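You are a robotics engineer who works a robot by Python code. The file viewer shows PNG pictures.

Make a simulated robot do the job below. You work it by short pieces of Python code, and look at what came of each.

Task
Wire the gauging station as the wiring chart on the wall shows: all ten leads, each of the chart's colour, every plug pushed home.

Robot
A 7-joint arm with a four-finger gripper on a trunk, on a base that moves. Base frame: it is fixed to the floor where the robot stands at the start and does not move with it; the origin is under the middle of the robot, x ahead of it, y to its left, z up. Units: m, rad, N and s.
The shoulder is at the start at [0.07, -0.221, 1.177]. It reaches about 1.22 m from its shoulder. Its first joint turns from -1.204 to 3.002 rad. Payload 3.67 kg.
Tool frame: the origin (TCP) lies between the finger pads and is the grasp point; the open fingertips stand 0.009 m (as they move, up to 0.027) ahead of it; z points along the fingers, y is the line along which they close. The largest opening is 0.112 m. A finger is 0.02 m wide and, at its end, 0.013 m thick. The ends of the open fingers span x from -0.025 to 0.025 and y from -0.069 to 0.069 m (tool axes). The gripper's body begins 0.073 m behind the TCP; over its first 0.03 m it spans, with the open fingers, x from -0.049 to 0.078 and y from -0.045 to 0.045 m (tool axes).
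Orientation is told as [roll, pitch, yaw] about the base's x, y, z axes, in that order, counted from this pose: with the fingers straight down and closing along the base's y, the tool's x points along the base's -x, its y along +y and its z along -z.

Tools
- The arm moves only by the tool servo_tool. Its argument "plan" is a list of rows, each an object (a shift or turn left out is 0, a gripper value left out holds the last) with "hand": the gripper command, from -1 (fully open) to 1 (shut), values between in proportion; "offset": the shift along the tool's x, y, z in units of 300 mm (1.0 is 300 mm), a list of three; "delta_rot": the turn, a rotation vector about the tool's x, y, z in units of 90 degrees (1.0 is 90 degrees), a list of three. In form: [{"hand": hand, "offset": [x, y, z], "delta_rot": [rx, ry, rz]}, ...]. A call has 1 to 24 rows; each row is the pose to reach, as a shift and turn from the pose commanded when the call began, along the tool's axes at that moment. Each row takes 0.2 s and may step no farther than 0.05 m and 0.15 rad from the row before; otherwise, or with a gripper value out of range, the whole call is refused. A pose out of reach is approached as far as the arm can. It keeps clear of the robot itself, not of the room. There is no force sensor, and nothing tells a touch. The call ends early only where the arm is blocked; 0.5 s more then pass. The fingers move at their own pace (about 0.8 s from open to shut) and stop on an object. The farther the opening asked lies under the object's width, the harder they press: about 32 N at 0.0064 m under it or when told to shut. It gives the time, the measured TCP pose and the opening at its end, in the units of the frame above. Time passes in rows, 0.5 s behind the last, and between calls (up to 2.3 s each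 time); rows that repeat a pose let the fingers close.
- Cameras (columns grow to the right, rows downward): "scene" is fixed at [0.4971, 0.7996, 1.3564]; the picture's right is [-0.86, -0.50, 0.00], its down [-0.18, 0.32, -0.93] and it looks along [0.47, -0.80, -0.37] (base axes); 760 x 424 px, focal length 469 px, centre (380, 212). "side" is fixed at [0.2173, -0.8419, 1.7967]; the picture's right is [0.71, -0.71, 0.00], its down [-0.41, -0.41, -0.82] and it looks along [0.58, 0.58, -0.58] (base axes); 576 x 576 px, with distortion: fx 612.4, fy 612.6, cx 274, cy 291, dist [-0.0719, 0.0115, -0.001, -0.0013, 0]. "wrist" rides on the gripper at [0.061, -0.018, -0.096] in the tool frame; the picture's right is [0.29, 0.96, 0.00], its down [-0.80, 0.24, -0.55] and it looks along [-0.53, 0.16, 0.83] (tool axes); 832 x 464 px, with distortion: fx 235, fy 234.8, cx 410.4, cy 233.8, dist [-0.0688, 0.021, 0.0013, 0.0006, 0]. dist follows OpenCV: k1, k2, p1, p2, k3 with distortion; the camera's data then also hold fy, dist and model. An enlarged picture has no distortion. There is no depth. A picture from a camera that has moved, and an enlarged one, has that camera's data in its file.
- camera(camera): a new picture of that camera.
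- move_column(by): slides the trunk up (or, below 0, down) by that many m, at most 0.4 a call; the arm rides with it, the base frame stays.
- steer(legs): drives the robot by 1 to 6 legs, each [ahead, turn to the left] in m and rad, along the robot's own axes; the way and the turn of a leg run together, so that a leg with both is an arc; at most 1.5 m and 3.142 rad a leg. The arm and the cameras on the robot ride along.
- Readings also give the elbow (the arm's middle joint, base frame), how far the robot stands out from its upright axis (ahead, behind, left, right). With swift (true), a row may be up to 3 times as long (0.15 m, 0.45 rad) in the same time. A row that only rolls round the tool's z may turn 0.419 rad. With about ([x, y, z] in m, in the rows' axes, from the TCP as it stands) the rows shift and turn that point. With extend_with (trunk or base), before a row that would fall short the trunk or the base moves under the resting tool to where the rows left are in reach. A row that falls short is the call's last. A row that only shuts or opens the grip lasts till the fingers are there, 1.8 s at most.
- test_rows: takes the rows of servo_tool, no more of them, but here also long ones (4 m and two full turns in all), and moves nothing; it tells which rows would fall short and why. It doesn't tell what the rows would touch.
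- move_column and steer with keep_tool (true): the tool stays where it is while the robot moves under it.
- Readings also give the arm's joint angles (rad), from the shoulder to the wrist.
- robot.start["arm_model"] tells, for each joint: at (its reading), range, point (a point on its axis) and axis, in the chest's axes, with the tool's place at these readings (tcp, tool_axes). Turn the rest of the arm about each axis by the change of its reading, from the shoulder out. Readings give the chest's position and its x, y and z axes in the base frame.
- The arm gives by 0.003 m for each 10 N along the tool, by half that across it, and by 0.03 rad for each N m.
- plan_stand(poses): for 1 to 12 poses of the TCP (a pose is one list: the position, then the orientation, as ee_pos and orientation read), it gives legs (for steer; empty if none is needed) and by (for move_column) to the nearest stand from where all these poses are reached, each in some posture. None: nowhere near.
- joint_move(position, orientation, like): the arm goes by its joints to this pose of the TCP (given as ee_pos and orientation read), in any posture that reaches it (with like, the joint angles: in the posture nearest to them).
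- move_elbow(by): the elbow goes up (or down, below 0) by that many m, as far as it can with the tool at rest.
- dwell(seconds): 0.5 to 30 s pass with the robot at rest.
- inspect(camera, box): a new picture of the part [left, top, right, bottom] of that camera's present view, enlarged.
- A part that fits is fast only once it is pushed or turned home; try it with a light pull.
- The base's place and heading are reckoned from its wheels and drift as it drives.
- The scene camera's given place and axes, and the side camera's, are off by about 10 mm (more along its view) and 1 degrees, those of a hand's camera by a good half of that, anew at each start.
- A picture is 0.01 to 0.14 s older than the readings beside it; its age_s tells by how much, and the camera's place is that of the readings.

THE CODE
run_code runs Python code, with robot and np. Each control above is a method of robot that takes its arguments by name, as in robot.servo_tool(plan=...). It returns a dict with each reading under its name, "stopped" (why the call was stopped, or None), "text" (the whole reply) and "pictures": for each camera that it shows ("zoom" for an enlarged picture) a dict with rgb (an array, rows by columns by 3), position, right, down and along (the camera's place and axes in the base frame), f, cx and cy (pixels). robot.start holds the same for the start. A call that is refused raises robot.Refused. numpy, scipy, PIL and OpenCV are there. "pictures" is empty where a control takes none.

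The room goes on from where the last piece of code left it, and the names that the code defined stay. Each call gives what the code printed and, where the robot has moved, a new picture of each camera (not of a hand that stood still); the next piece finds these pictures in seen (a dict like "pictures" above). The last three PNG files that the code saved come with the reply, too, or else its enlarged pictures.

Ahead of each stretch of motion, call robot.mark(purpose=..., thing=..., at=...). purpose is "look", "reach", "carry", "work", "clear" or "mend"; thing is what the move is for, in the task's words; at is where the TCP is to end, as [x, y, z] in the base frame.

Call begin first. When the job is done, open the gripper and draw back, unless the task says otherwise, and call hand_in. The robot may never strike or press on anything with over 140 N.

Request:
begin()

```text
The code runs in /workdir/runs/start0.
time: 0.0
ee_pos: [0.6302, -0.0925, 1.2394]
orientation: [-0.001, 0.0, 0.001]
width: 0.112
joint angles: [2.889, 0.117, 0.358, 1.904, -0.227, -1.049, 0.438]
elbow: [0.2348, -0.2724, 1.6704]
trunk travel left (down, up): [-0.625, 0.215]
robot x, y, heading: [-0.002, -0.0011, 0.005]
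stands out: [0.694, 0.28, 0.3, 0.345]
chest position: [-0.0002, 0.0001, 1.1771]
chest axes: [[1.0, 0.0, -0.0001], [0.0, 1.0, 0.0003], [0.0001, -0.0003, 1.0]]
at 0 s; pictures: scene, wrist, side
```

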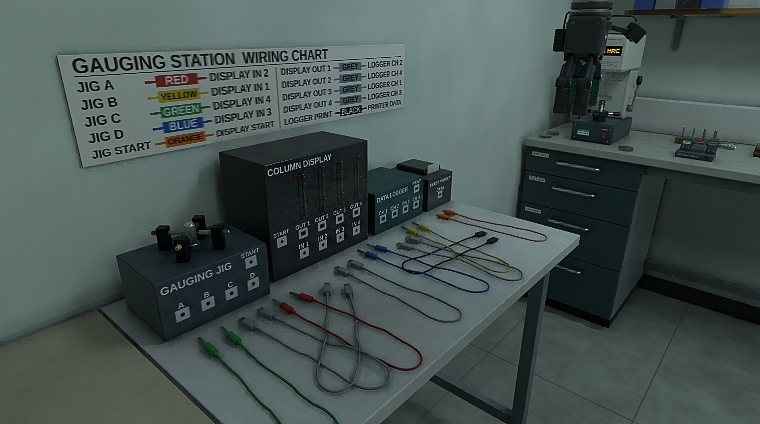

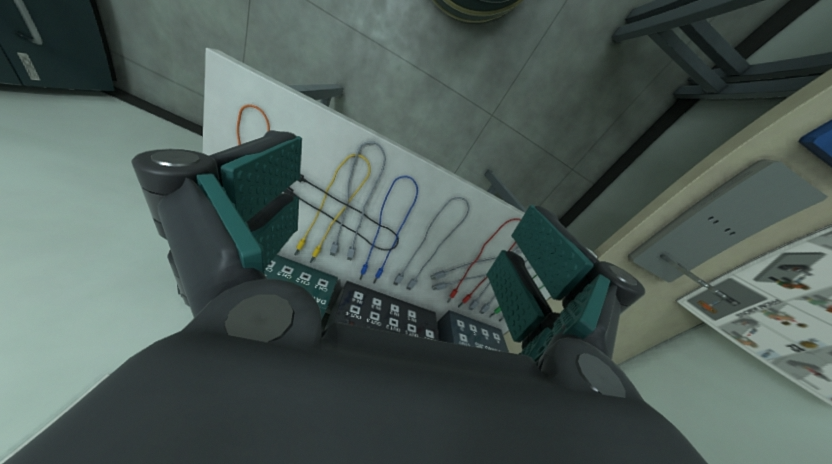

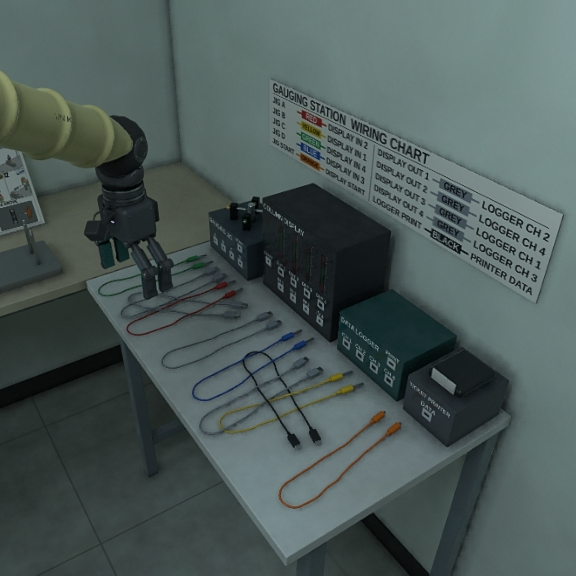

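```python
import json
print({k:(v if k!='pictures' else None) for k,v in robot.start.items()})
for k,v in robot.start['pictures'].items():
    print(k,{a:b for a,b in v.items() if a!='rgb'})
r=robot.inspect(camera='scene',box=[40,30,420,180])
r=robot.inspect(camera='side',box=[260,70,570,310])
r=robot.inspect(camera='scene',box=[110,200,330,360])
```

```text
{'stopped': None, 'text': 'time: 0.0\nee_pos: [0.6302, -0.0925, 1.2394]\norientation: [-0.001, 0.0, 0.001]\nwidth: 0.112\njoint angles: [2.889, 0.117, 0.358, 1.904, -0.227, -1.049, 0.438]\nelbow: [0.2348, -0.2724, 1.6704]\ntrunk travel left (down, up): [-0.625, 0.215]\nrobot x, y, heading: [-0.002, -0.0011, 0.005]\nstands out: [0.694, 0.28, 0.3, 0.345]\nchest position: [-0.0002, 0.0001, 1.1771]\nchest axes: [[1.0, 0.0, -0.0001], [0.0, 1.0, 0.0003], [0.0001, -0.0003, 1.0]]', 'time': 0.0, 'ee_pos': [0.6302, -0.0925, 1.2394], 'orientation': [-0.001, 0.0, 0.001], 'width': 0.112, 'joint angles': [2.889, 0.117, 0.358, 1.904, -0.227, -1.049, 0.438], 'elbow': [0.2348, -0.2724, 1.6704], 'trunk travel left (down, up)': [-0.625, 0.215], 'robot x, y, heading': [-0.002, -0.0011, 0.005], 'stands out': [0.694, 0.28, 0.3, 0.345], 'chest position': [-0.0002, 0.0001, 1.1771], 'chest axes': [[1.0, 0.0, -0.0001], [0.0, 1.0, 0.0003], [0.0001, -0.0003, 1.0]], 'pictures': None, 'arm_model': {'at': [2.88904, 0.11764, 0.35849, 1.90398, -0.22602, -1.04929, 0.43825], 'range': [[-1.15192, 2.96706], [-0.40143, 2.56563], [-2.56563, 2.56563], [0.03491, 2.51327], [-2.86234, 2.86234], [-2.00713, 2.00713], [-3.00197, 3.00197]], 'point': [[0.0698, -0.1359, 0.0001], [0.0698, -0.2212, 0.0002], [0.1085, -0.2395, 0.1502], [0.2323, -0.2694, 0.4931], [0.3725, -0.2128, 0.4475], [0.6289, -0.0928, 0.285], [0.6289, -0.0928, 0.23]], 'axis': [[0.0, -1.0, 0.0003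], [0.9683, -0.0001, -0.2497], [0.248, -0.1172, 0.9616], [-0.3123, 0.93, 0.1939], [0.7855, 0.3676, -0.4979], [0.4242, -0.9056, 0.0005], [0.0006, -0.0003, -1.0]], 'slides': [False, False, False, False, False, False, False], 'tcp': [0.629, -0.0929, 0.0635], 'tool_axes': [[-1.0, 0.0002, -0.0006], [0.0002, 1.0, -0.0003], [0.0006, -0.0003, -1.0]]}}
scene {'position': array([0.4971, 0.7996, 1.3564]), 'right': array([-0.8638, -0.5038,  0.    ]), 'down': array([-0.1843,  0.3161, -0.9307]), 'along': array([ 0.4688, -0.804 , -0.3659]), 'f': 469.2, 'cx': 380.0, 'cy': 212.0, 'age_s': 0.014}
wrist {'position': array([ 0.5691, -0.1118,  1.3352]), 'right': array([-2.87e-01,  9.58e-01, -1.00e-04]), 'down': array([0.7969, 0.2389, 0.5548]), 'along': array([ 0.5315,  0.1592, -0.832 ]), 'f': 235.0, 'cx': 410.4, 'cy': 233.8, 'fy': 234.8, 'dist': array([-0.0688,  0.021 ,  0.0013,  0.0006,  0.    ]), 'model': 'radial', 'age_s': 0.018}
side {'position': array([ 0.2173, -0.8419,  1.7967]), 'right': array([ 0.7075, -0.7067,  0.    ]), 'down': array([-0.4073, -0.4078, -0.8172]), 'along': array([ 0.5775,  0.5782, -0.5764]), 'f': 612.4, 'cx': 274.0, 'cy': 291.0, 'fy': 612.6, 'dist': array([-0.0719,  0.0115, -0.001 , -0.0013,  0.    ]), 'model': 'radial', 'age_s': 0.031}
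at 0 s; pictures: 002_zoom.png, 003_zoom.png, 004_zoom.png
```

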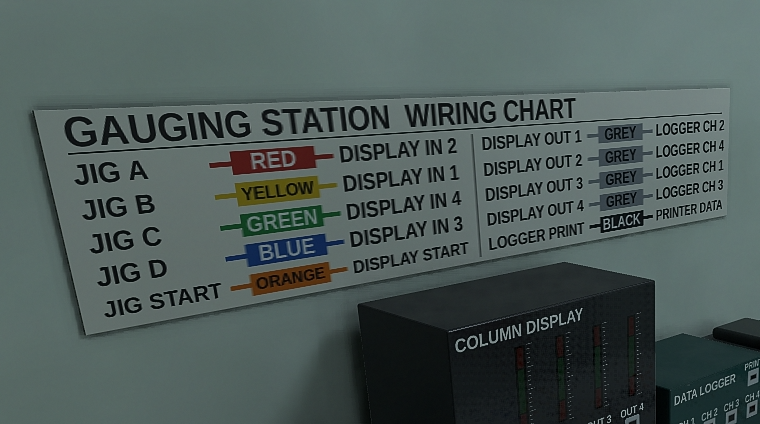

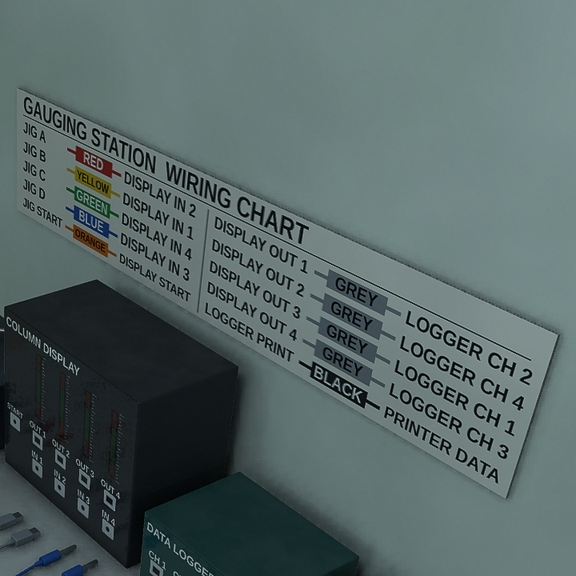

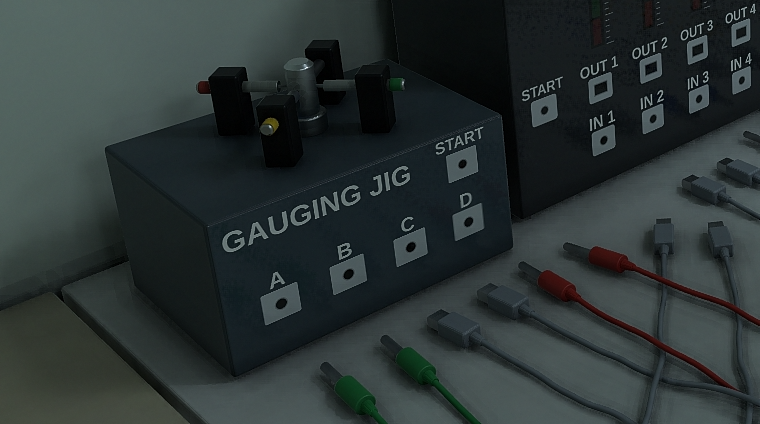

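```python
r=robot.inspect(camera='scene',box=[260,150,460,290])
print({a:b for a,b in r['pictures']['zoom'].items() if a!='rgb'}, r['text'])
r=robot.inspect(camera='scene',box=[180,260,440,424])
r=robot.inspect(camera='scene',box=[320,195,560,330])
```

```text
{'position': array([0.4971, 0.7996, 1.3564]), 'right': array([-0.8638, -0.5038,  0.    ]), 'down': array([-0.1843,  0.3161, -0.9307]), 'along': array([ 0.4688, -0.804 , -0.3659]), 'f': 1421.1, 'cx': 440.6, 'cy': 187.8, 'age_s': 0.014} 3.03 times; it has an f, cx and cy of its own
at 0 s; pictures: 005_zoom.png, 006_zoom.png, 007_zoom.png
```

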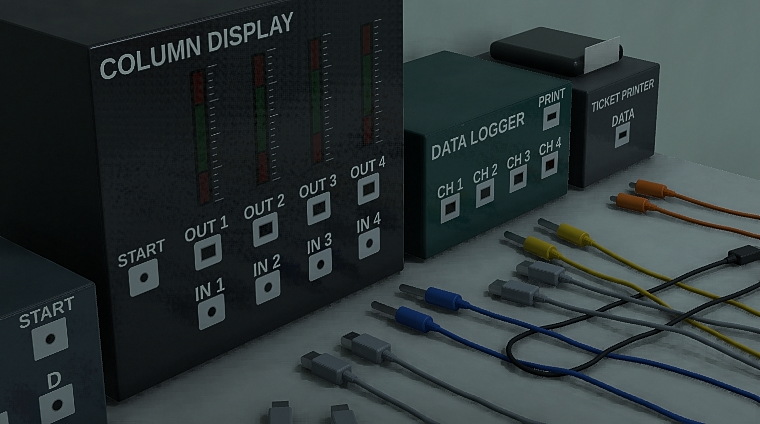

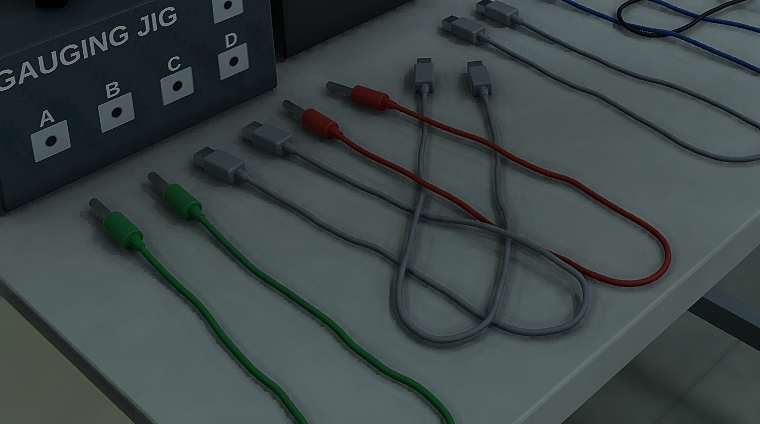

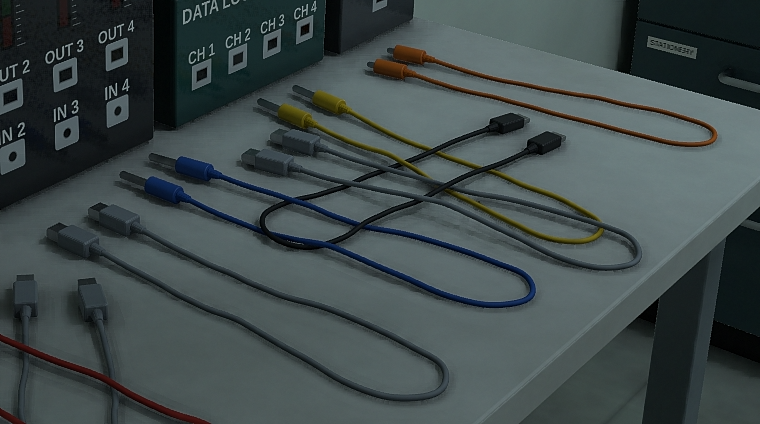

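```python
r=robot.inspect(camera='side',box=[80,200,280,400])
r=robot.inspect(camera='side',box=[180,300,400,520])
r=robot.inspect(camera='side',box=[310,290,510,490])
```

```text
at 0 s; pictures: 008_zoom.png, 009_zoom.png, 010_zoom.png
```

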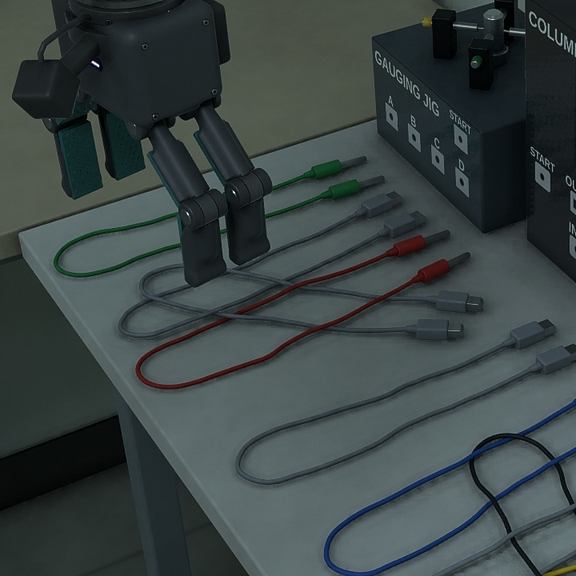

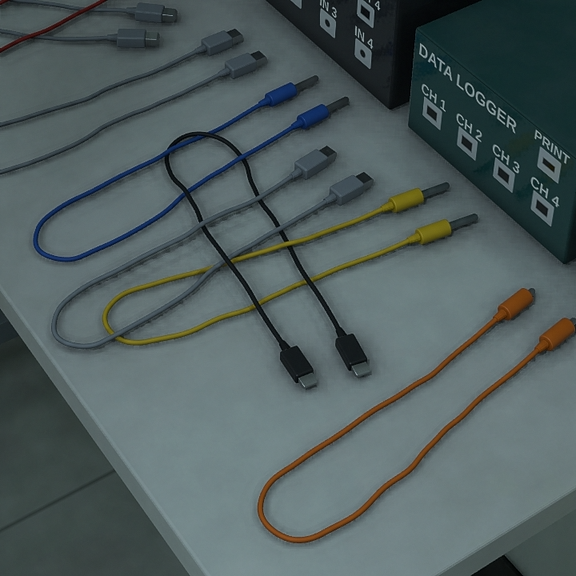

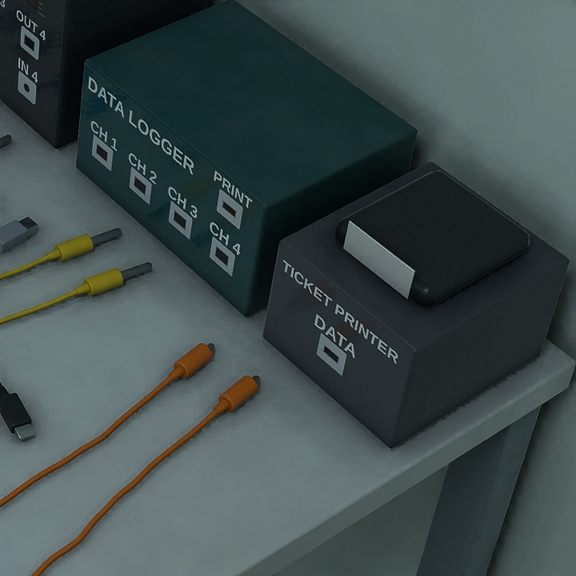

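```python
import cv2, pickle, os
from PIL import Image, ImageDraw
from scipy.spatial.transform import Rotation as Rot
from scipy.optimize import least_squares
np.set_printoptions(precision=4,suppress=True,linewidth=160)
print(os.getcwd(), os.listdir('.'))
def zoom(cam,box):
    p=robot.inspect(camera=cam,box=[int(b) for b in box])['pictures']['zoom']; p['cam']=cam; return p
def save(img,name,gain=1.0):
    a=np.clip(np.asarray(img).astype(float)*gain,0,255).astype(np.uint8)
    Image.fromarray(a).save(name)
def Rcam(p): return np.array([p['right'],p['down'],p['along']]).T
Z={}
Z['sc_jig']=zoom('scene',[155,250,282,321+4])
Z['sc_disp']=zoom('scene',[260,195,387,266])
Z['sc_log']=zoom('scene',[350,165,477,236])
for k in Z: print(k,Z[k]['rgb'].shape,Z[k]['f'],Z[k]['cx'],Z[k]['cy'])
```

```text
/workdir/runs/start0 ['now.json', '.link', '.new', '.mark', '.shown', 'printed.txt', 'pics']
sc_jig (424, 760, 3) 2652.7 1293.0 -214.8
sc_disp (424, 760, 3) 2802.1 717.4 101.5
sc_log (424, 760, 3) 2802.1 179.9 280.7
at 0 s; pictures: 011_zoom.png, 012_zoom.png, 013_zoom.png
```

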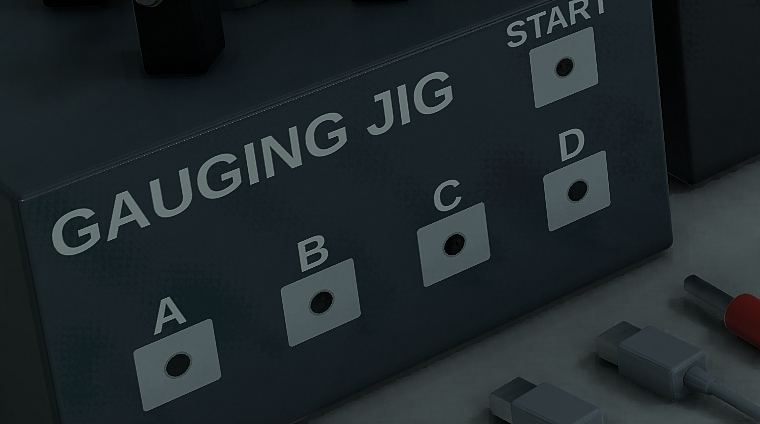

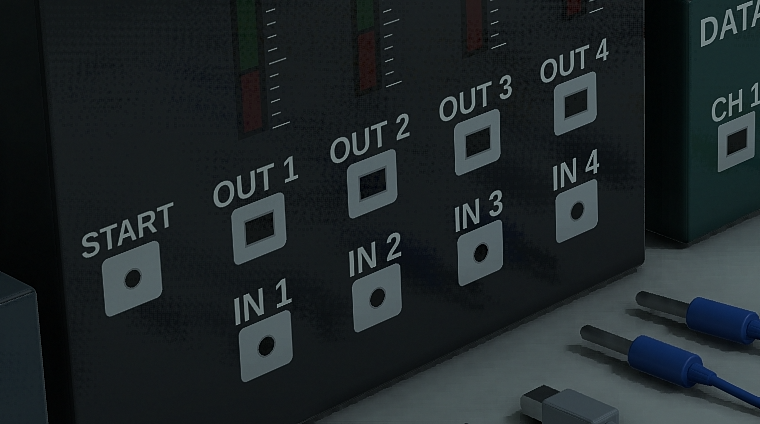

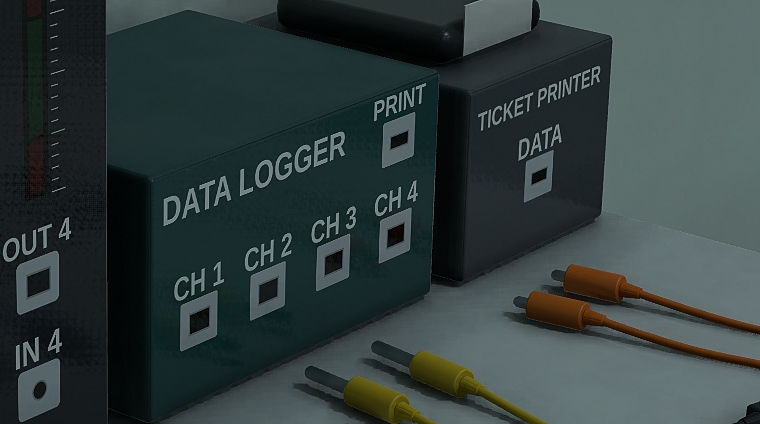

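```python
Z['sd_jig']=zoom('side',[195,200,291,296])
Z['sd_disp']=zoom('side',[255,245,351,341])
Z['sd_log']=zoom('side',[335,325,445,435])
for k in Z: print(k,Z[k]['rgb'].shape,Z[k]['f'],Z[k]['cx'],Z[k]['cy'])
```

```text
sc_jig (424, 760, 3) 2652.7 1293.0 -214.8
sc_disp (424, 760, 3) 2802.1 717.4 101.5
sc_log (424, 760, 3) 2802.1 179.9 280.7
sd_jig (576, 576, 3) 3669.6 474.1 546.0
sd_disp (576, 576, 3) 3666.2 113.7 275.8
sd_log (576, 576, 3) 3152.3 -314.5 -174.4
at 0 s; pictures: 014_zoom.png, 015_zoom.png, 016_zoom.png
```

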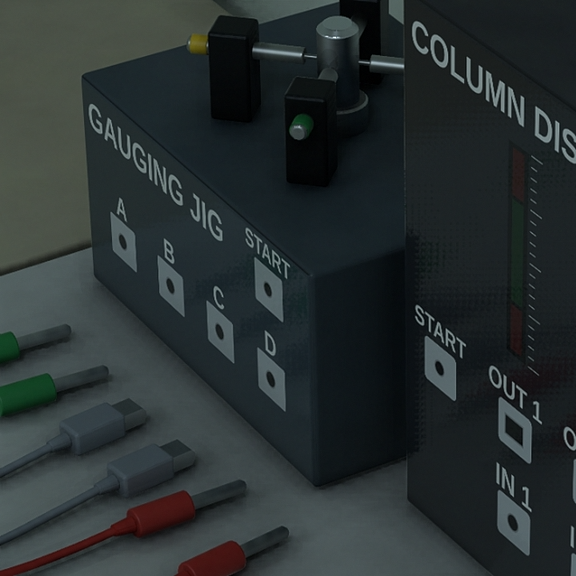

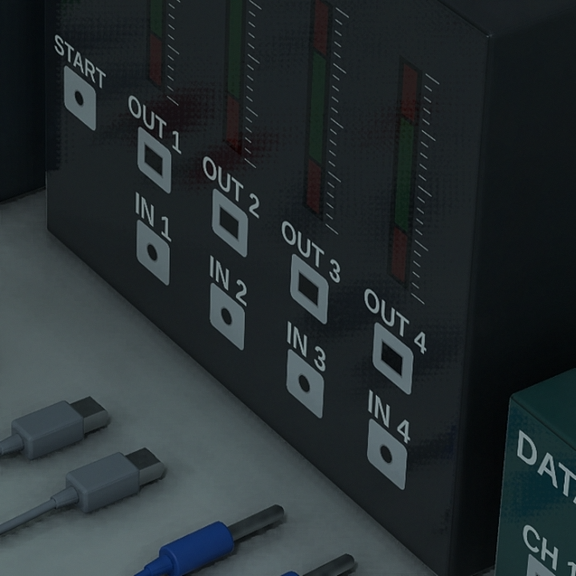

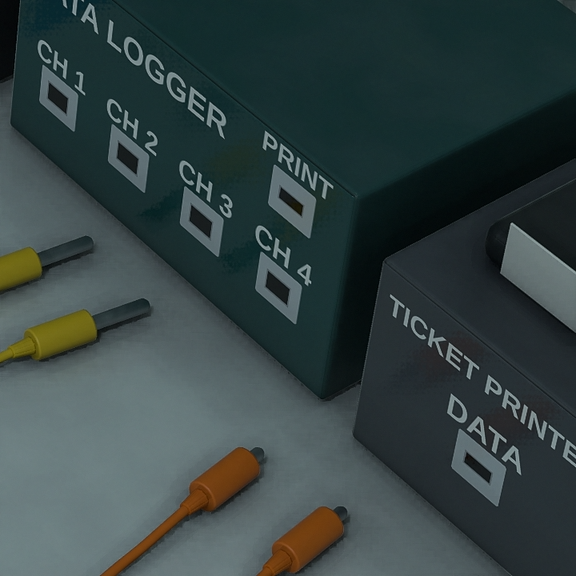

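```python
Z['w0_a']=zoom('wrist',[250,230,400,340])
Z['w0_b']=zoom('wrist',[330,255,520,360])
Z['w0_c']=zoom('wrist',[270,130,530,310])
for k in Z: print(k,Z[k]['rgb'].shape,Z[k]['f'],Z[k]['cx'],Z[k]['cy'])
```

```text
sc_jig (424, 760, 3) 2652.7 1293.0 -214.8
sc_disp (424, 760, 3) 2802.1 717.4 101.5
sc_log (424, 760, 3) 2802.1 179.9 280.7
sd_jig (576, 576, 3) 3669.6 474.1 546.0
sd_disp (576, 576, 3) 3666.2 113.7 275.8
sd_log (576, 576, 3) 3152.3 -314.5 -174.4
w0_a (461, 832, 3) 946.9 773.1 16.5
w0_b (461, 832, 3) 996.2 351.7 -90.0
w0_c (461, 832, 3) 581.3 443.8 266.8
at 0 s; pictures: 017_zoom.png, 018_zoom.png, 019_zoom.png
```

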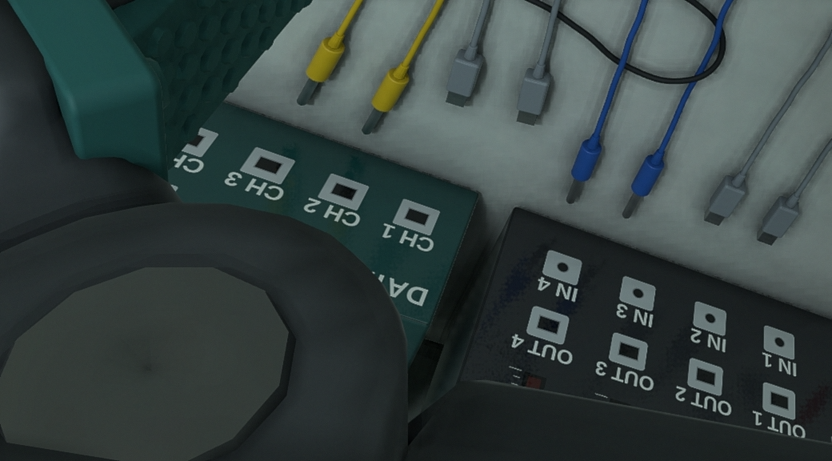

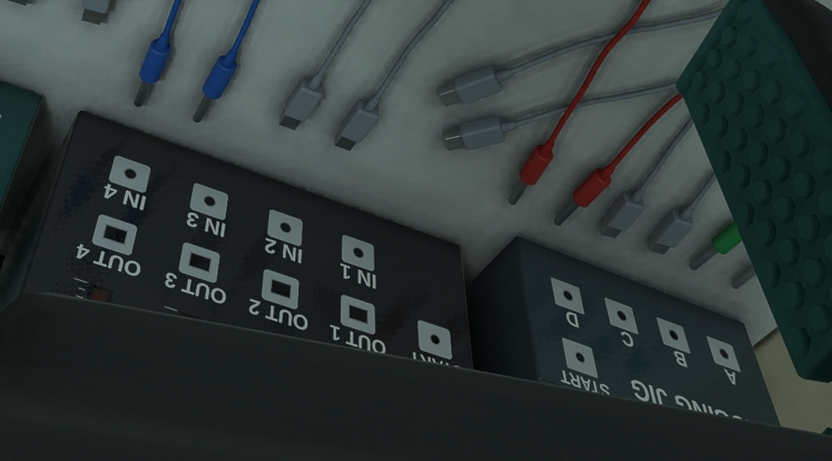

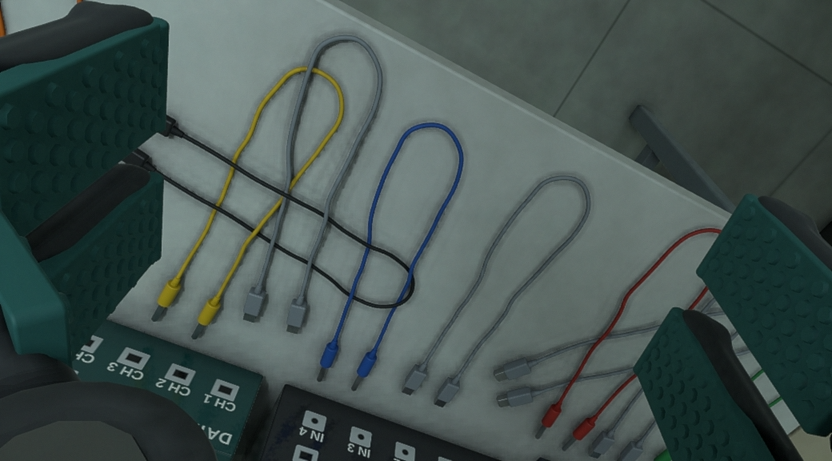

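```python
from scipy import ndimage as ndi
def hole(p,u,v,R=22,dbg=False):
    g=p['rgb'].astype(float).mean(2)
    u0,v0=int(round(u)),int(round(v))
    x0,y0=max(u0-R,0),max(v0-R,0)
    sub=g[y0:v0+R+1,x0:u0+R+1]
    sub=ndi.gaussian_filter(sub,0.6)
    hi=np.percentile(sub,90); lo=np.percentile(sub[v0-y0-2:v0-y0+3,u0-x0-2:u0-x0+3],30)
    th=lo+0.72*(hi-lo)
    lab,n=ndi.label(sub<th)
    l=lab[v0-y0,u0-x0]
    if l==0: return None
    m=ndi.binary_fill_holes(lab==l)
    if m[0].any() or m[-1].any() or m[:,0].any() or m[:,-1].any(): return None
    yy,xx=np.nonzero(m)
    return np.array([xx.mean()+x0+0.5,yy.mean()+y0+0.5]),m.sum()
raw={
'sc_jig':dict(JA=(178,364),JB=(321,301),JC=(454,244),JD=(577,190),JS=(564,67)),
'sc_disp':dict(DS=(132,278),I1=(266,345),I2=(377,297),I3=(480,252),I4=(577,211),O1=(259,228),O2=(372,183),O3=(478,142),O4=(576,103)),
'sc_log':dict(C1=(199,319),C2=(268,290),C3=(333,262),C4=(396,234),LP=(399,139),PD=(539,176)),
'sd_jig':dict(JA=(123,241),JB=(170,285),JC=(219,331),JD=(271,379),JS=(268,289)),
'sd_disp':dict(DS=(79,98),I1=(152,252),I2=(227,316),I3=(304,383),I4=(386,454),O1=(154,159),O2=(229,223),O3=(308,289),O4=(392,359)),
'sd_log':dict(C1=(58,99),C2=(128,158),C3=(201,222),C4=(278,288),LP=(292,200),PD=(478,468)),
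'w0_a':dict(C1=(416,216),C2=(343,191),C3=(268,165)),
'w0_b':dict(I4=(130,173),I3=(209,201),I2=(286,227),I1=(358,252),O4=(115,234),O3=(200,262),O2=(280,288),O1=(357,313),DS=(434,339),JD=(568,295),JC=(621,315),JB=(673,335),JA=(723,353),JS=(580,357)),
}
OBS=[]  # (picture, name, uv)
for k,d in raw.items():
    for n,(u,v) in d.items():
        h=hole(Z[k],u,v,R=24)
        print(k,n,(u,v),h)
        if h is not None: OBS.append((k,n,h[0]))
def ray(p,uv):
    d=Rcam(p)@np.array([(uv[0]-p['cx'])/p['f'],(uv[1]-p['cy'])/p['f'],1]); return np.array(p['position']),d/np.linalg.norm(d)
def tri(rays):
    A=np.zeros((3,3));b=np.zeros(3)
    for o,d in rays:
        M=np.eye(3)-np.outer(d,d);A+=M;b+=M@o
    return np.linalg.solve(A,b)
names=['JA','JB','JC','JD','JS','DS','I1','I2','I3','I4','O1','O2','O3','O4','C1','C2','C3','C4','LP','PD']
S={}
for n in names:
    rs=[ray(Z[k],uv) for k,m,uv in OBS if m==n]
    S[n]=tri(rs); print(n,S[n],[round(np.linalg.norm(np.cross(S[n]-o,d))*1000,1) for o,d in rs])
```

```text
sc_jig JA (178, 364) (array([178.236, 365.236]), np.int64(481))
sc_jig JB (321, 301) (array([321.6045, 302.5641]), np.int64(421))
sc_jig JC (454, 244) (array([454.3583, 244.861 ]), np.int64(374))
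sc_jig JD (577, 190) (array([577.5948, 191.0833]), np.int64(348))
sc_jig JS (564, 67) (array([564.6189,  67.4021]), np.int64(286))
sc_disp DS (132, 278) (array([132.7412, 278.8268]), np.int64(257))
sc_disp I1 (266, 345) (array([266.4628, 346.1691]), np.int64(269))
sc_disp I2 (377, 297) (array([377.4797, 297.813 ]), np.int64(246))
sc_disp I3 (480, 252) (array([481.0907, 252.7884]), np.int64(215))
sc_disp I4 (577, 211) (array([577.2067, 211.149 ]), np.int64(208))
sc_disp O1 (259, 228) (array([259.5606, 228.496 ]), np.int64(742))
sc_disp O2 (372, 183) (array([372.7477, 183.8761]), np.int64(662))
sc_disp O3 (478, 142) (array([478.0316, 142.2791]), np.int64(602))
sc_disp O4 (576, 103) (array([575.9335, 103.6293]), np.int64(549))
sc_log C1 (199, 319) (array([199.4977, 320.8272]), np.int64(437))
sc_log C2 (268, 290) (array([268.392 , 291.0201]), np.int64(398))
sc_log C3 (333, 262) (array([333.8928, 262.4248]), np.int64(359))
sc_log C4 (396, 234) (array([395.6166, 235.4141]), np.int64(326))
sc_log LP (399, 139) (array([399.1304, 140.2478]), np.int64(230))
sc_log PD (539, 176) (array([539.1631, 176.2433]), np.int64(187))
sd_jig JA (123, 241) (array([122.8696, 242.1304]), np.int64(92))
sd_jig JB (170, 285) (array([170.4596, 286.1162]), np.int64(99))
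sd_jig JC (219, 331) (array([219.519 , 331.7476]), np.int64(105))
sd_jig JD (271, 379) (array([270.6364, 379.4091]), np.int64(110))
sd_jig JS (268, 289) (array([267.8778, 289.5222]), np.int64(90))
sd_disp DS (79, 98) (array([79.1075, 98.257 ]), np.int64(107))
sd_disp I1 (152, 252) (array([152.3058, 252.723 ]), np.int64(139))
sd_disp I2 (227, 316) (array([226.4662, 316.4459]), np.int64(148))
sd_disp I3 (304, 383) (array([304.1211, 383.6863]), np.int64(161))
sd_disp I4 (386, 454) (array([386.1686, 454.3721]), np.int64(172))
sd_disp O1 (154, 159) (array([153.5106, 160.1385]), np.int64(379))
sd_disp O2 (229, 223) (array([229., 223.]), np.int64(408))
sd_disp O3 (308, 289) (array([308.3419, 288.9721]), np.int64(430))
sd_disp O4 (392, 359) (array([391.9648, 358.6784]), np.int64(454))
sd_log C1 (58, 99) (array([57.724 , 98.3533]), np.int64(375))
sd_log C2 (128, 158) (array([127.5578, 158.5101]), np.int64(398))
sd_log C3 (201, 222) (array([200.7308, 221.7587]), np.int64(429))
sd_log C4 (278, 288) (array([277.6024, 288.0621]), np.int64(459))
sd_log LP (292, 200) (array([291.1708, 201.6569]), np.int64(325))
sd_log PD (478, 468) (array([477.8091, 467.6156]), np.int64(372))
w0_a C1 (416, 216) (array([417.    , 216.7727]), np.int64(264))
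w0_a C2 (343, 191) (array([344.1498, 191.5505]), np.int64(277))
w0_a C3 (268, 165) (array([268.2624, 165.2063]), np.int64(303))
w0_b I4 (130, 173) (array([130.3922, 173.7255]), np.int64(102))
w0_b I3 (209, 201) (array([209.7737, 201.2158]), np.int64(95))
w0_b I2 (286, 227) (array([285.5333, 227.5556]), np.int64(90))
w0_b I1 (358, 252) (array([358.381 , 252.7857]), np.int64(84))
w0_b O4 (115, 234) (array([115.2329, 234.5163]), np.int64(307))
w0_b O3 (200, 262) (array([199.976 , 262.3253]), np.int64(292))
w0_b O2 (280, 288) (array([280.9338, 288.7868]), np.int64(272))
w0_b O1 (357, 313) (array([358.4807, 314.388 ]), np.int64(259))
w0_b DS (434, 339) (array([435.2162, 339.3514]), np.int64(74))
w0_b JD (568, 295) (array([567.9932, 295.6233]), np.int64(73))
w0_b JC (621, 315) (array([621.7576, 315.7727]), np.int64(66))
w0_b JB (673, 335) (array([673.5164, 335.1066]), np.int64(61))
w0_b JA (723, 353) (array([724.0079, 353.8333]), np.int64(63))
w0_b JS (580, 357) (array([580.3676, 357.7059]), np.int64(68))
JA [1.1688 0.3624 0.8874] [np.float64(11.7), np.float64(13.8), np.float64(4.5)]
JB [1.1581 0.3148 0.8875] [np.float64(11.6), np.float64(13.7), np.float64(4.0)]
JC [1.1472 0.2673 0.8877] [np.float64(11.4), np.float64(13.6), np.float64(3.7)]
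JD [1.1364 0.2199 0.8877] [np.float64(11.2), np.float64(13.4), np.float64(3.4)]
JS [1.1365 0.2192 0.9362] [np.float64(10.9), np.float64(12.9), np.float64(3.7)]
DS [1.1456 0.1176 0.9362] [np.float64(10.2), np.float64(12.3), np.float64(3.0)]
I1 [1.1338 0.0608 0.8879] [np.float64(10.3), np.float64(12.6), np.float64(2.7)]
I2 [1.1225 0.0055 0.888 ] [np.float64(10.0), np.float64(12.6), np.float64(2.7)]
I3 [ 1.1109 -0.0497  0.8882] [np.float64(9.7), np.float64(12.5), np.float64(2.8)]
I4 [ 1.0996 -0.1049  0.8882] [np.float64(9.4), np.float64(12.4), np.float64(3.0)]
O1 [1.1338 0.0602 0.9363] [np.float64(10.0), np.float64(12.2), np.float64(2.7)]
O2 [1.1224 0.0048 0.9363] [np.float64(9.7), np.float64(12.1), np.float64(2.6)]
O3 [ 1.1109 -0.0504  0.9365] [np.float64(9.5), np.float64(12.0), np.float64(2.6)]
O4 [ 1.0995 -0.1056  0.9365] [np.float64(9.2), np.float64(11.9), np.float64(2.7)]
C1 [ 1.0788 -0.205   0.8886] [np.float64(9.0), np.float64(12.2), np.float64(3.4)]
C2 [ 1.069  -0.252   0.8887] [np.float64(8.8), np.float64(12.1), np.float64(3.6)]
C3 [ 1.0592 -0.299   0.8889] [np.float64(8.5), np.float64(12.0), np.float64(3.9)]
C4 [ 1.0511 -0.344   0.8899] [np.float64(9.9), np.float64(9.9)]
LP [ 1.0508 -0.3448  0.938 ] [np.float64(9.8), np.float64(9.8)]
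PD [ 1.0253 -0.4575  0.8898] [np.float64(9.5), np.float64(9.5)]
at 0 s; pictures: none, as the robot has not moved
```

```python
def show(cam,box,name,gain=1.6,key=None):
    p=zoom(cam,box); save(p['rgb'],name,gain)
    if key: Z[key]=p
    return p
show('scene',[280,315,407,386],'a.png',key='sc_x1')
show('scene',[395,228,522,299],'b.png',key='sc_x2')
show('side',[115,265,225,345],'c.png',key='sd_x1')
```

```text
at 0 s; pictures: a.png, b.png, c.png
```

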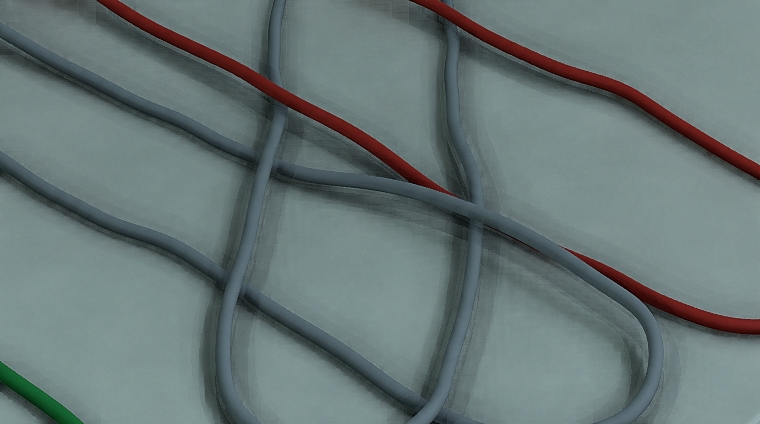

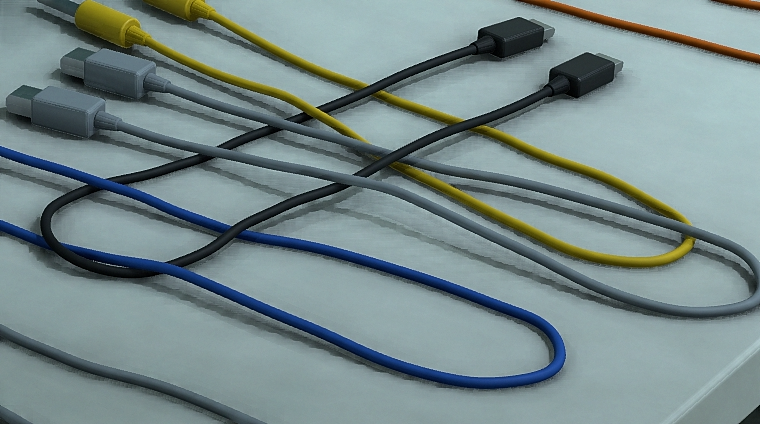

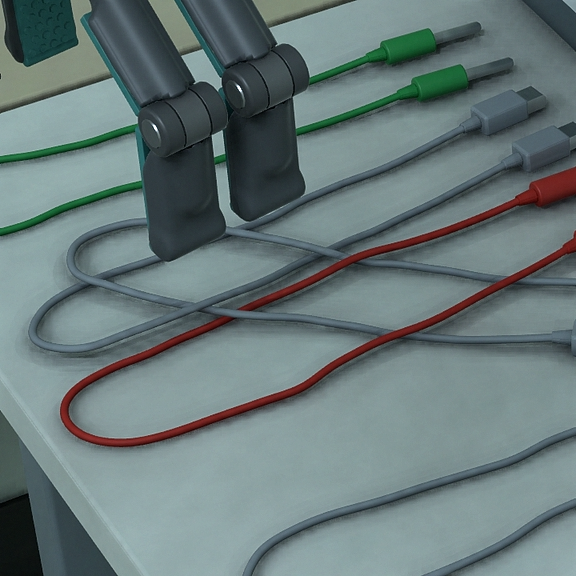

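```python
show('side',[200,340,310,445],'a.png',key='sd_x2')
show('side',[85,195,185,305],'b.png',2.0,key='sd_grip')
show('scene',[520,0,680,130],'c.png',2.2,key='sc_grip')
```

```text
at 0 s; pictures: a.png, b.png, c.png
```

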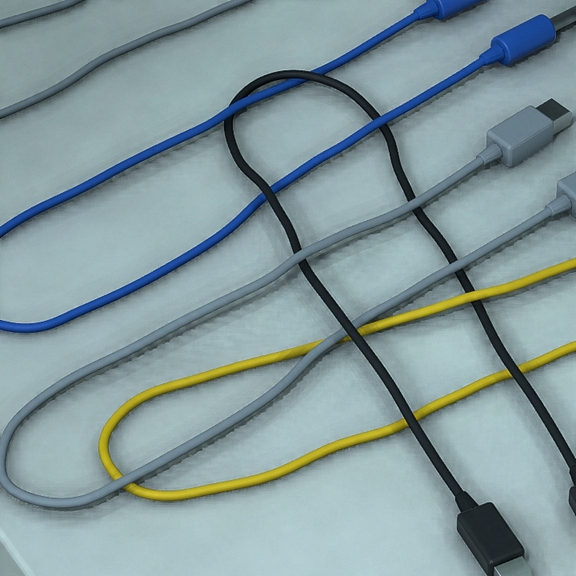

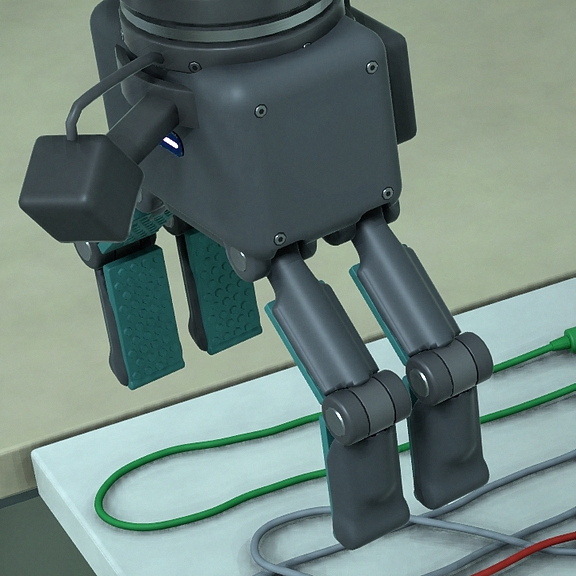

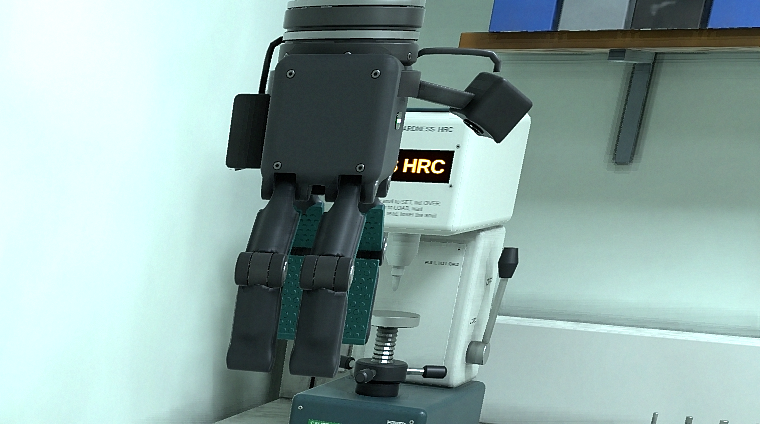

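```python
CORR={'scene':np.zeros(6),'side':np.zeros(6),'wrist':np.zeros(6)}
def campose(p,corr=None):
    c=(corr or CORR)[p['cam']]
    R=Rcam(p); U,_,Vt=np.linalg.svd(R); R=U@Vt
    return np.array(p['position'])+R@c[:3], R@Rot.from_rotvec(c[3:]).as_matrix()
def proj(p,X,corr=None):
    o,R=campose(p,corr); Y=(np.atleast_2d(X)-o)@R
    x,y=Y[:,0]/Y[:,2],Y[:,1]/Y[:,2]
    if p.get('dist') is not None:
        k1,k2,p1,p2,k3=p['dist']; r2=x*x+y*y; s=1+k1*r2+k2*r2*r2+k3*r2**3
        x,y=x*s+2*p1*x*y+p2*(r2+2*x*x), y*s+p1*(r2+2*y*y)+2*p2*x*y
    uv=np.c_[p['f']*x+p['cx'],p.get('fy',p['f'])*y+p['cy']]
    return uv[0] if np.ndim(X)==1 else uv
def ray(p,uv):
    o,R=campose(p)
    if p.get('dist') is not None:
        K=np.array([[p['f'],0,p['cx']],[0,p.get('fy',p['f']),p['cy']],[0,0,1]])
        x,y=cv2.undistortPoints(np.array([[uv]],float),K,np.array(p['dist'],float))[0,0]
    else: x,y=(uv[0]-p['cx'])/p['f'],(uv[1]-p['cy'])/p['f']
    d=R@np.array([x,y,1]); return o,d/np.linalg.norm(d)
def onz(p,uv,z):
    o,d=ray(p,uv); return o+d*(z-o[2])/d[2]
LOW=['JA','JB','JC','JD','I1','I2','I3','I4','C1','C2','C3','C4']; UP=['JS','DS','O1','O2','O3','O4','LP']
def ba():
    cams=['scene','side','wrist']
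    def unpack(x): return {c:x[6*i:6*i+6] for i,c in enumerate(cams)},{n:x[18+3*i:21+3*i] for i,n in enumerate(names)}
    def res(x):
        c,P=unpack(x); r=[]
        for k,n,uv in OBS: r+=list((proj(Z[k],P[n],c)-uv)/0.4)
        for cam in cams:
            s=0.55 if cam=='wrist' else 1
            r+=list(c[cam][:3]/(np.array([.006,.006,.012])*s))+list(c[cam][3:]/(0.011*s))
        for G in (LOW,UP):
            m=np.mean([P[n][2] for n in G]); r+=[(P[n][2]-m)/0.0001 for n in G]
        for a,b in [('I1','O1'),('I2','O2'),('I3','O3'),('I4','O4'),('JD','JS'),('C4','LP')]: r+=list((P[a]-P[b])[:2]/0.0002)
        return np.array(r)
    x0=np.r_[np.concatenate([CORR[c] for c in cams]),np.concatenate([S[n] for n in names])]
    s=least_squares(res,x0,x_scale=0.01,loss='soft_l1'); c,P=unpack(s.x)
    CORR.update(c); S.update(P); return s
s=ba(); print(s.cost,CORR)
for n in names: print(n,S[n])
for k in raw: print(k,np.array([proj(Z[k],S[n])-uv for kk,n,uv in OBS if kk==k]).round(1).tolist())
show('side',[155,245,251,325],'a.png',1.8,key='sd_p1')
show('side',[255,300,365,410],'b.png',1.8,key='sd_p2')
show('side',[275,395,405,465],'c.png',1.8,key='sd_p3')
```

```text
5.628377455015121 {'scene': array([-0.0024, -0.006 ,  0.0147,  0.0006,  0.003 , -0.0047]), 'side': array([-0.0012,  0.007 , -0.0135, -0.0051, -0.0084, -0.011 ]), 'wrist': array([ 0.0014,  0.0003,  0.0017,  0.0042, -0.0027, -0.0086])}
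JA [1.1511 0.3576 0.8901]
JB [1.1414 0.3108 0.8901]
JC [1.1314 0.2641 0.8901]
JD [1.1216 0.2172 0.8901]
JS [1.1216 0.2172 0.938 ]
DS [1.132  0.1169 0.9379]
I1 [1.1212 0.0601 0.8901]
I2 [1.1108 0.0053 0.8901]
I3 [ 1.1003 -0.0496  0.8901]
I4 [ 1.09   -0.1044  0.8901]
O1 [1.1212 0.0601 0.938 ]
O2 [1.1108 0.0053 0.9379]
O3 [ 1.1003 -0.0496  0.938 ]
O4 [ 1.0899 -0.1044  0.9379]
C1 [ 1.071  -0.2043  0.8901]
C2 [ 1.062  -0.2513  0.8901]
C3 [ 1.053  -0.2983  0.8901]
C4 [ 1.0442 -0.3453  0.8901]
LP [ 1.0442 -0.3453  0.9379]
PD [ 1.0198 -0.4597  0.8901]
sc_jig [[0.0, 0.0], [0.0, -0.0], [-0.0, -0.1], [0.0, -0.0], [-0.1, 0.0]]
sc_disp [[0.0, -0.0], [0.0, -0.0], [0.1, 0.0], [-0.0, 0.1], [0.1, -0.1], [-0.0, 0.1], [-0.0, -0.0], [-0.0, -0.0], [-0.0, -0.1]]
sc_log [[0.0, 0.0], [-0.0, -0.1], [-0.0, 0.1], [0.1, 0.1], [0.0, -0.1], [-0.0, -0.0]]
sd_jig [[-0.0, -0.0], [0.0, -0.0], [-0.0, 0.0], [0.0, -0.0], [-0.1, 0.0]]
sd_disp [[-0.1, -0.0], [0.0, -0.1], [0.0, 0.0], [0.1, 0.1], [0.0, 0.1], [-0.0, -0.0], [0.0, -0.0], [-0.0, 0.1], [0.0, -0.0]]
sd_log [[0.0, -0.0], [-0.1, 0.0], [-0.0, 0.0], [0.1, -0.1], [-0.0, -0.0], [-0.0, 0.0]]
w0_a [[-0.0, -0.0], [-0.0, -0.0], [-0.1, 0.0]]
w0_b [[0.1, 0.1], [-0.0, 0.0], [0.1, 0.0], [0.1, -0.1], [0.1, -0.0], [0.1, -0.0], [0.0, 0.1], [-0.1, -0.1], [-0.1, 0.1], [-0.0, 0.0], [0.0, -0.0], [0.1, 0.1], [-0.0, 0.0], [-0.1, -0.1]]
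at 0 s; pictures: a.png, b.png, c.png
```

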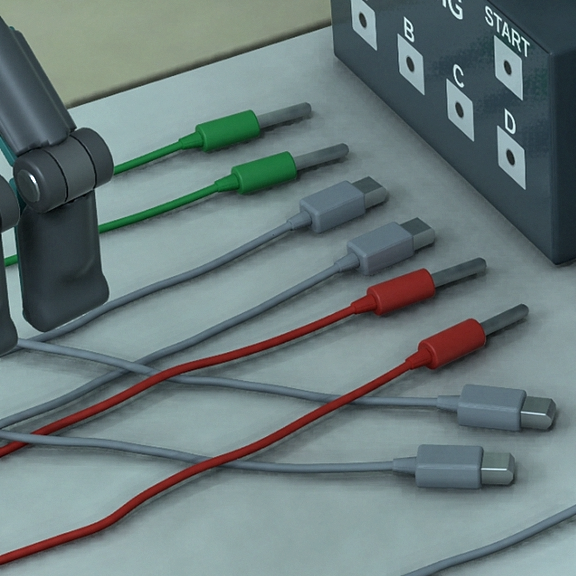

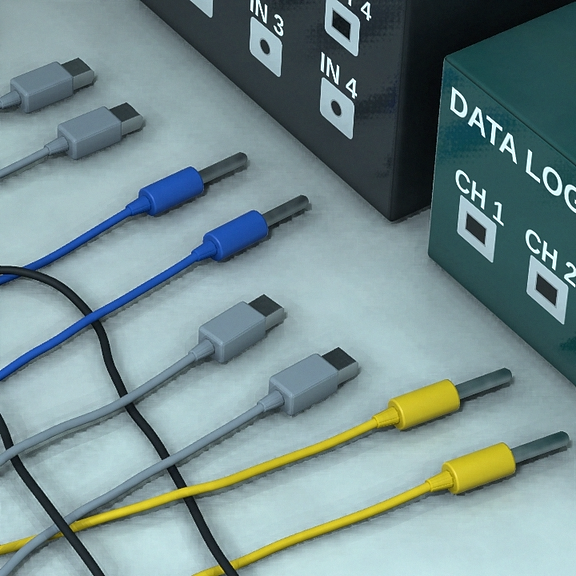

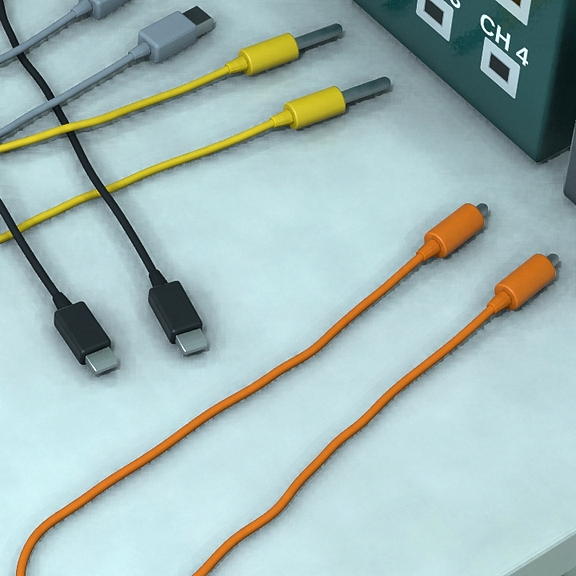

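```python
show('scene',[190,295,317,366],'a.png',1.8,key='sc_p1')
show('scene',[265,240,392,311],'b.png',1.8,key='sc_p2')
show('scene',[385,198,512,269],'c.png',1.8,key='sc_p3')
```

```text
at 0 s; pictures: a.png, b.png, c.png
```

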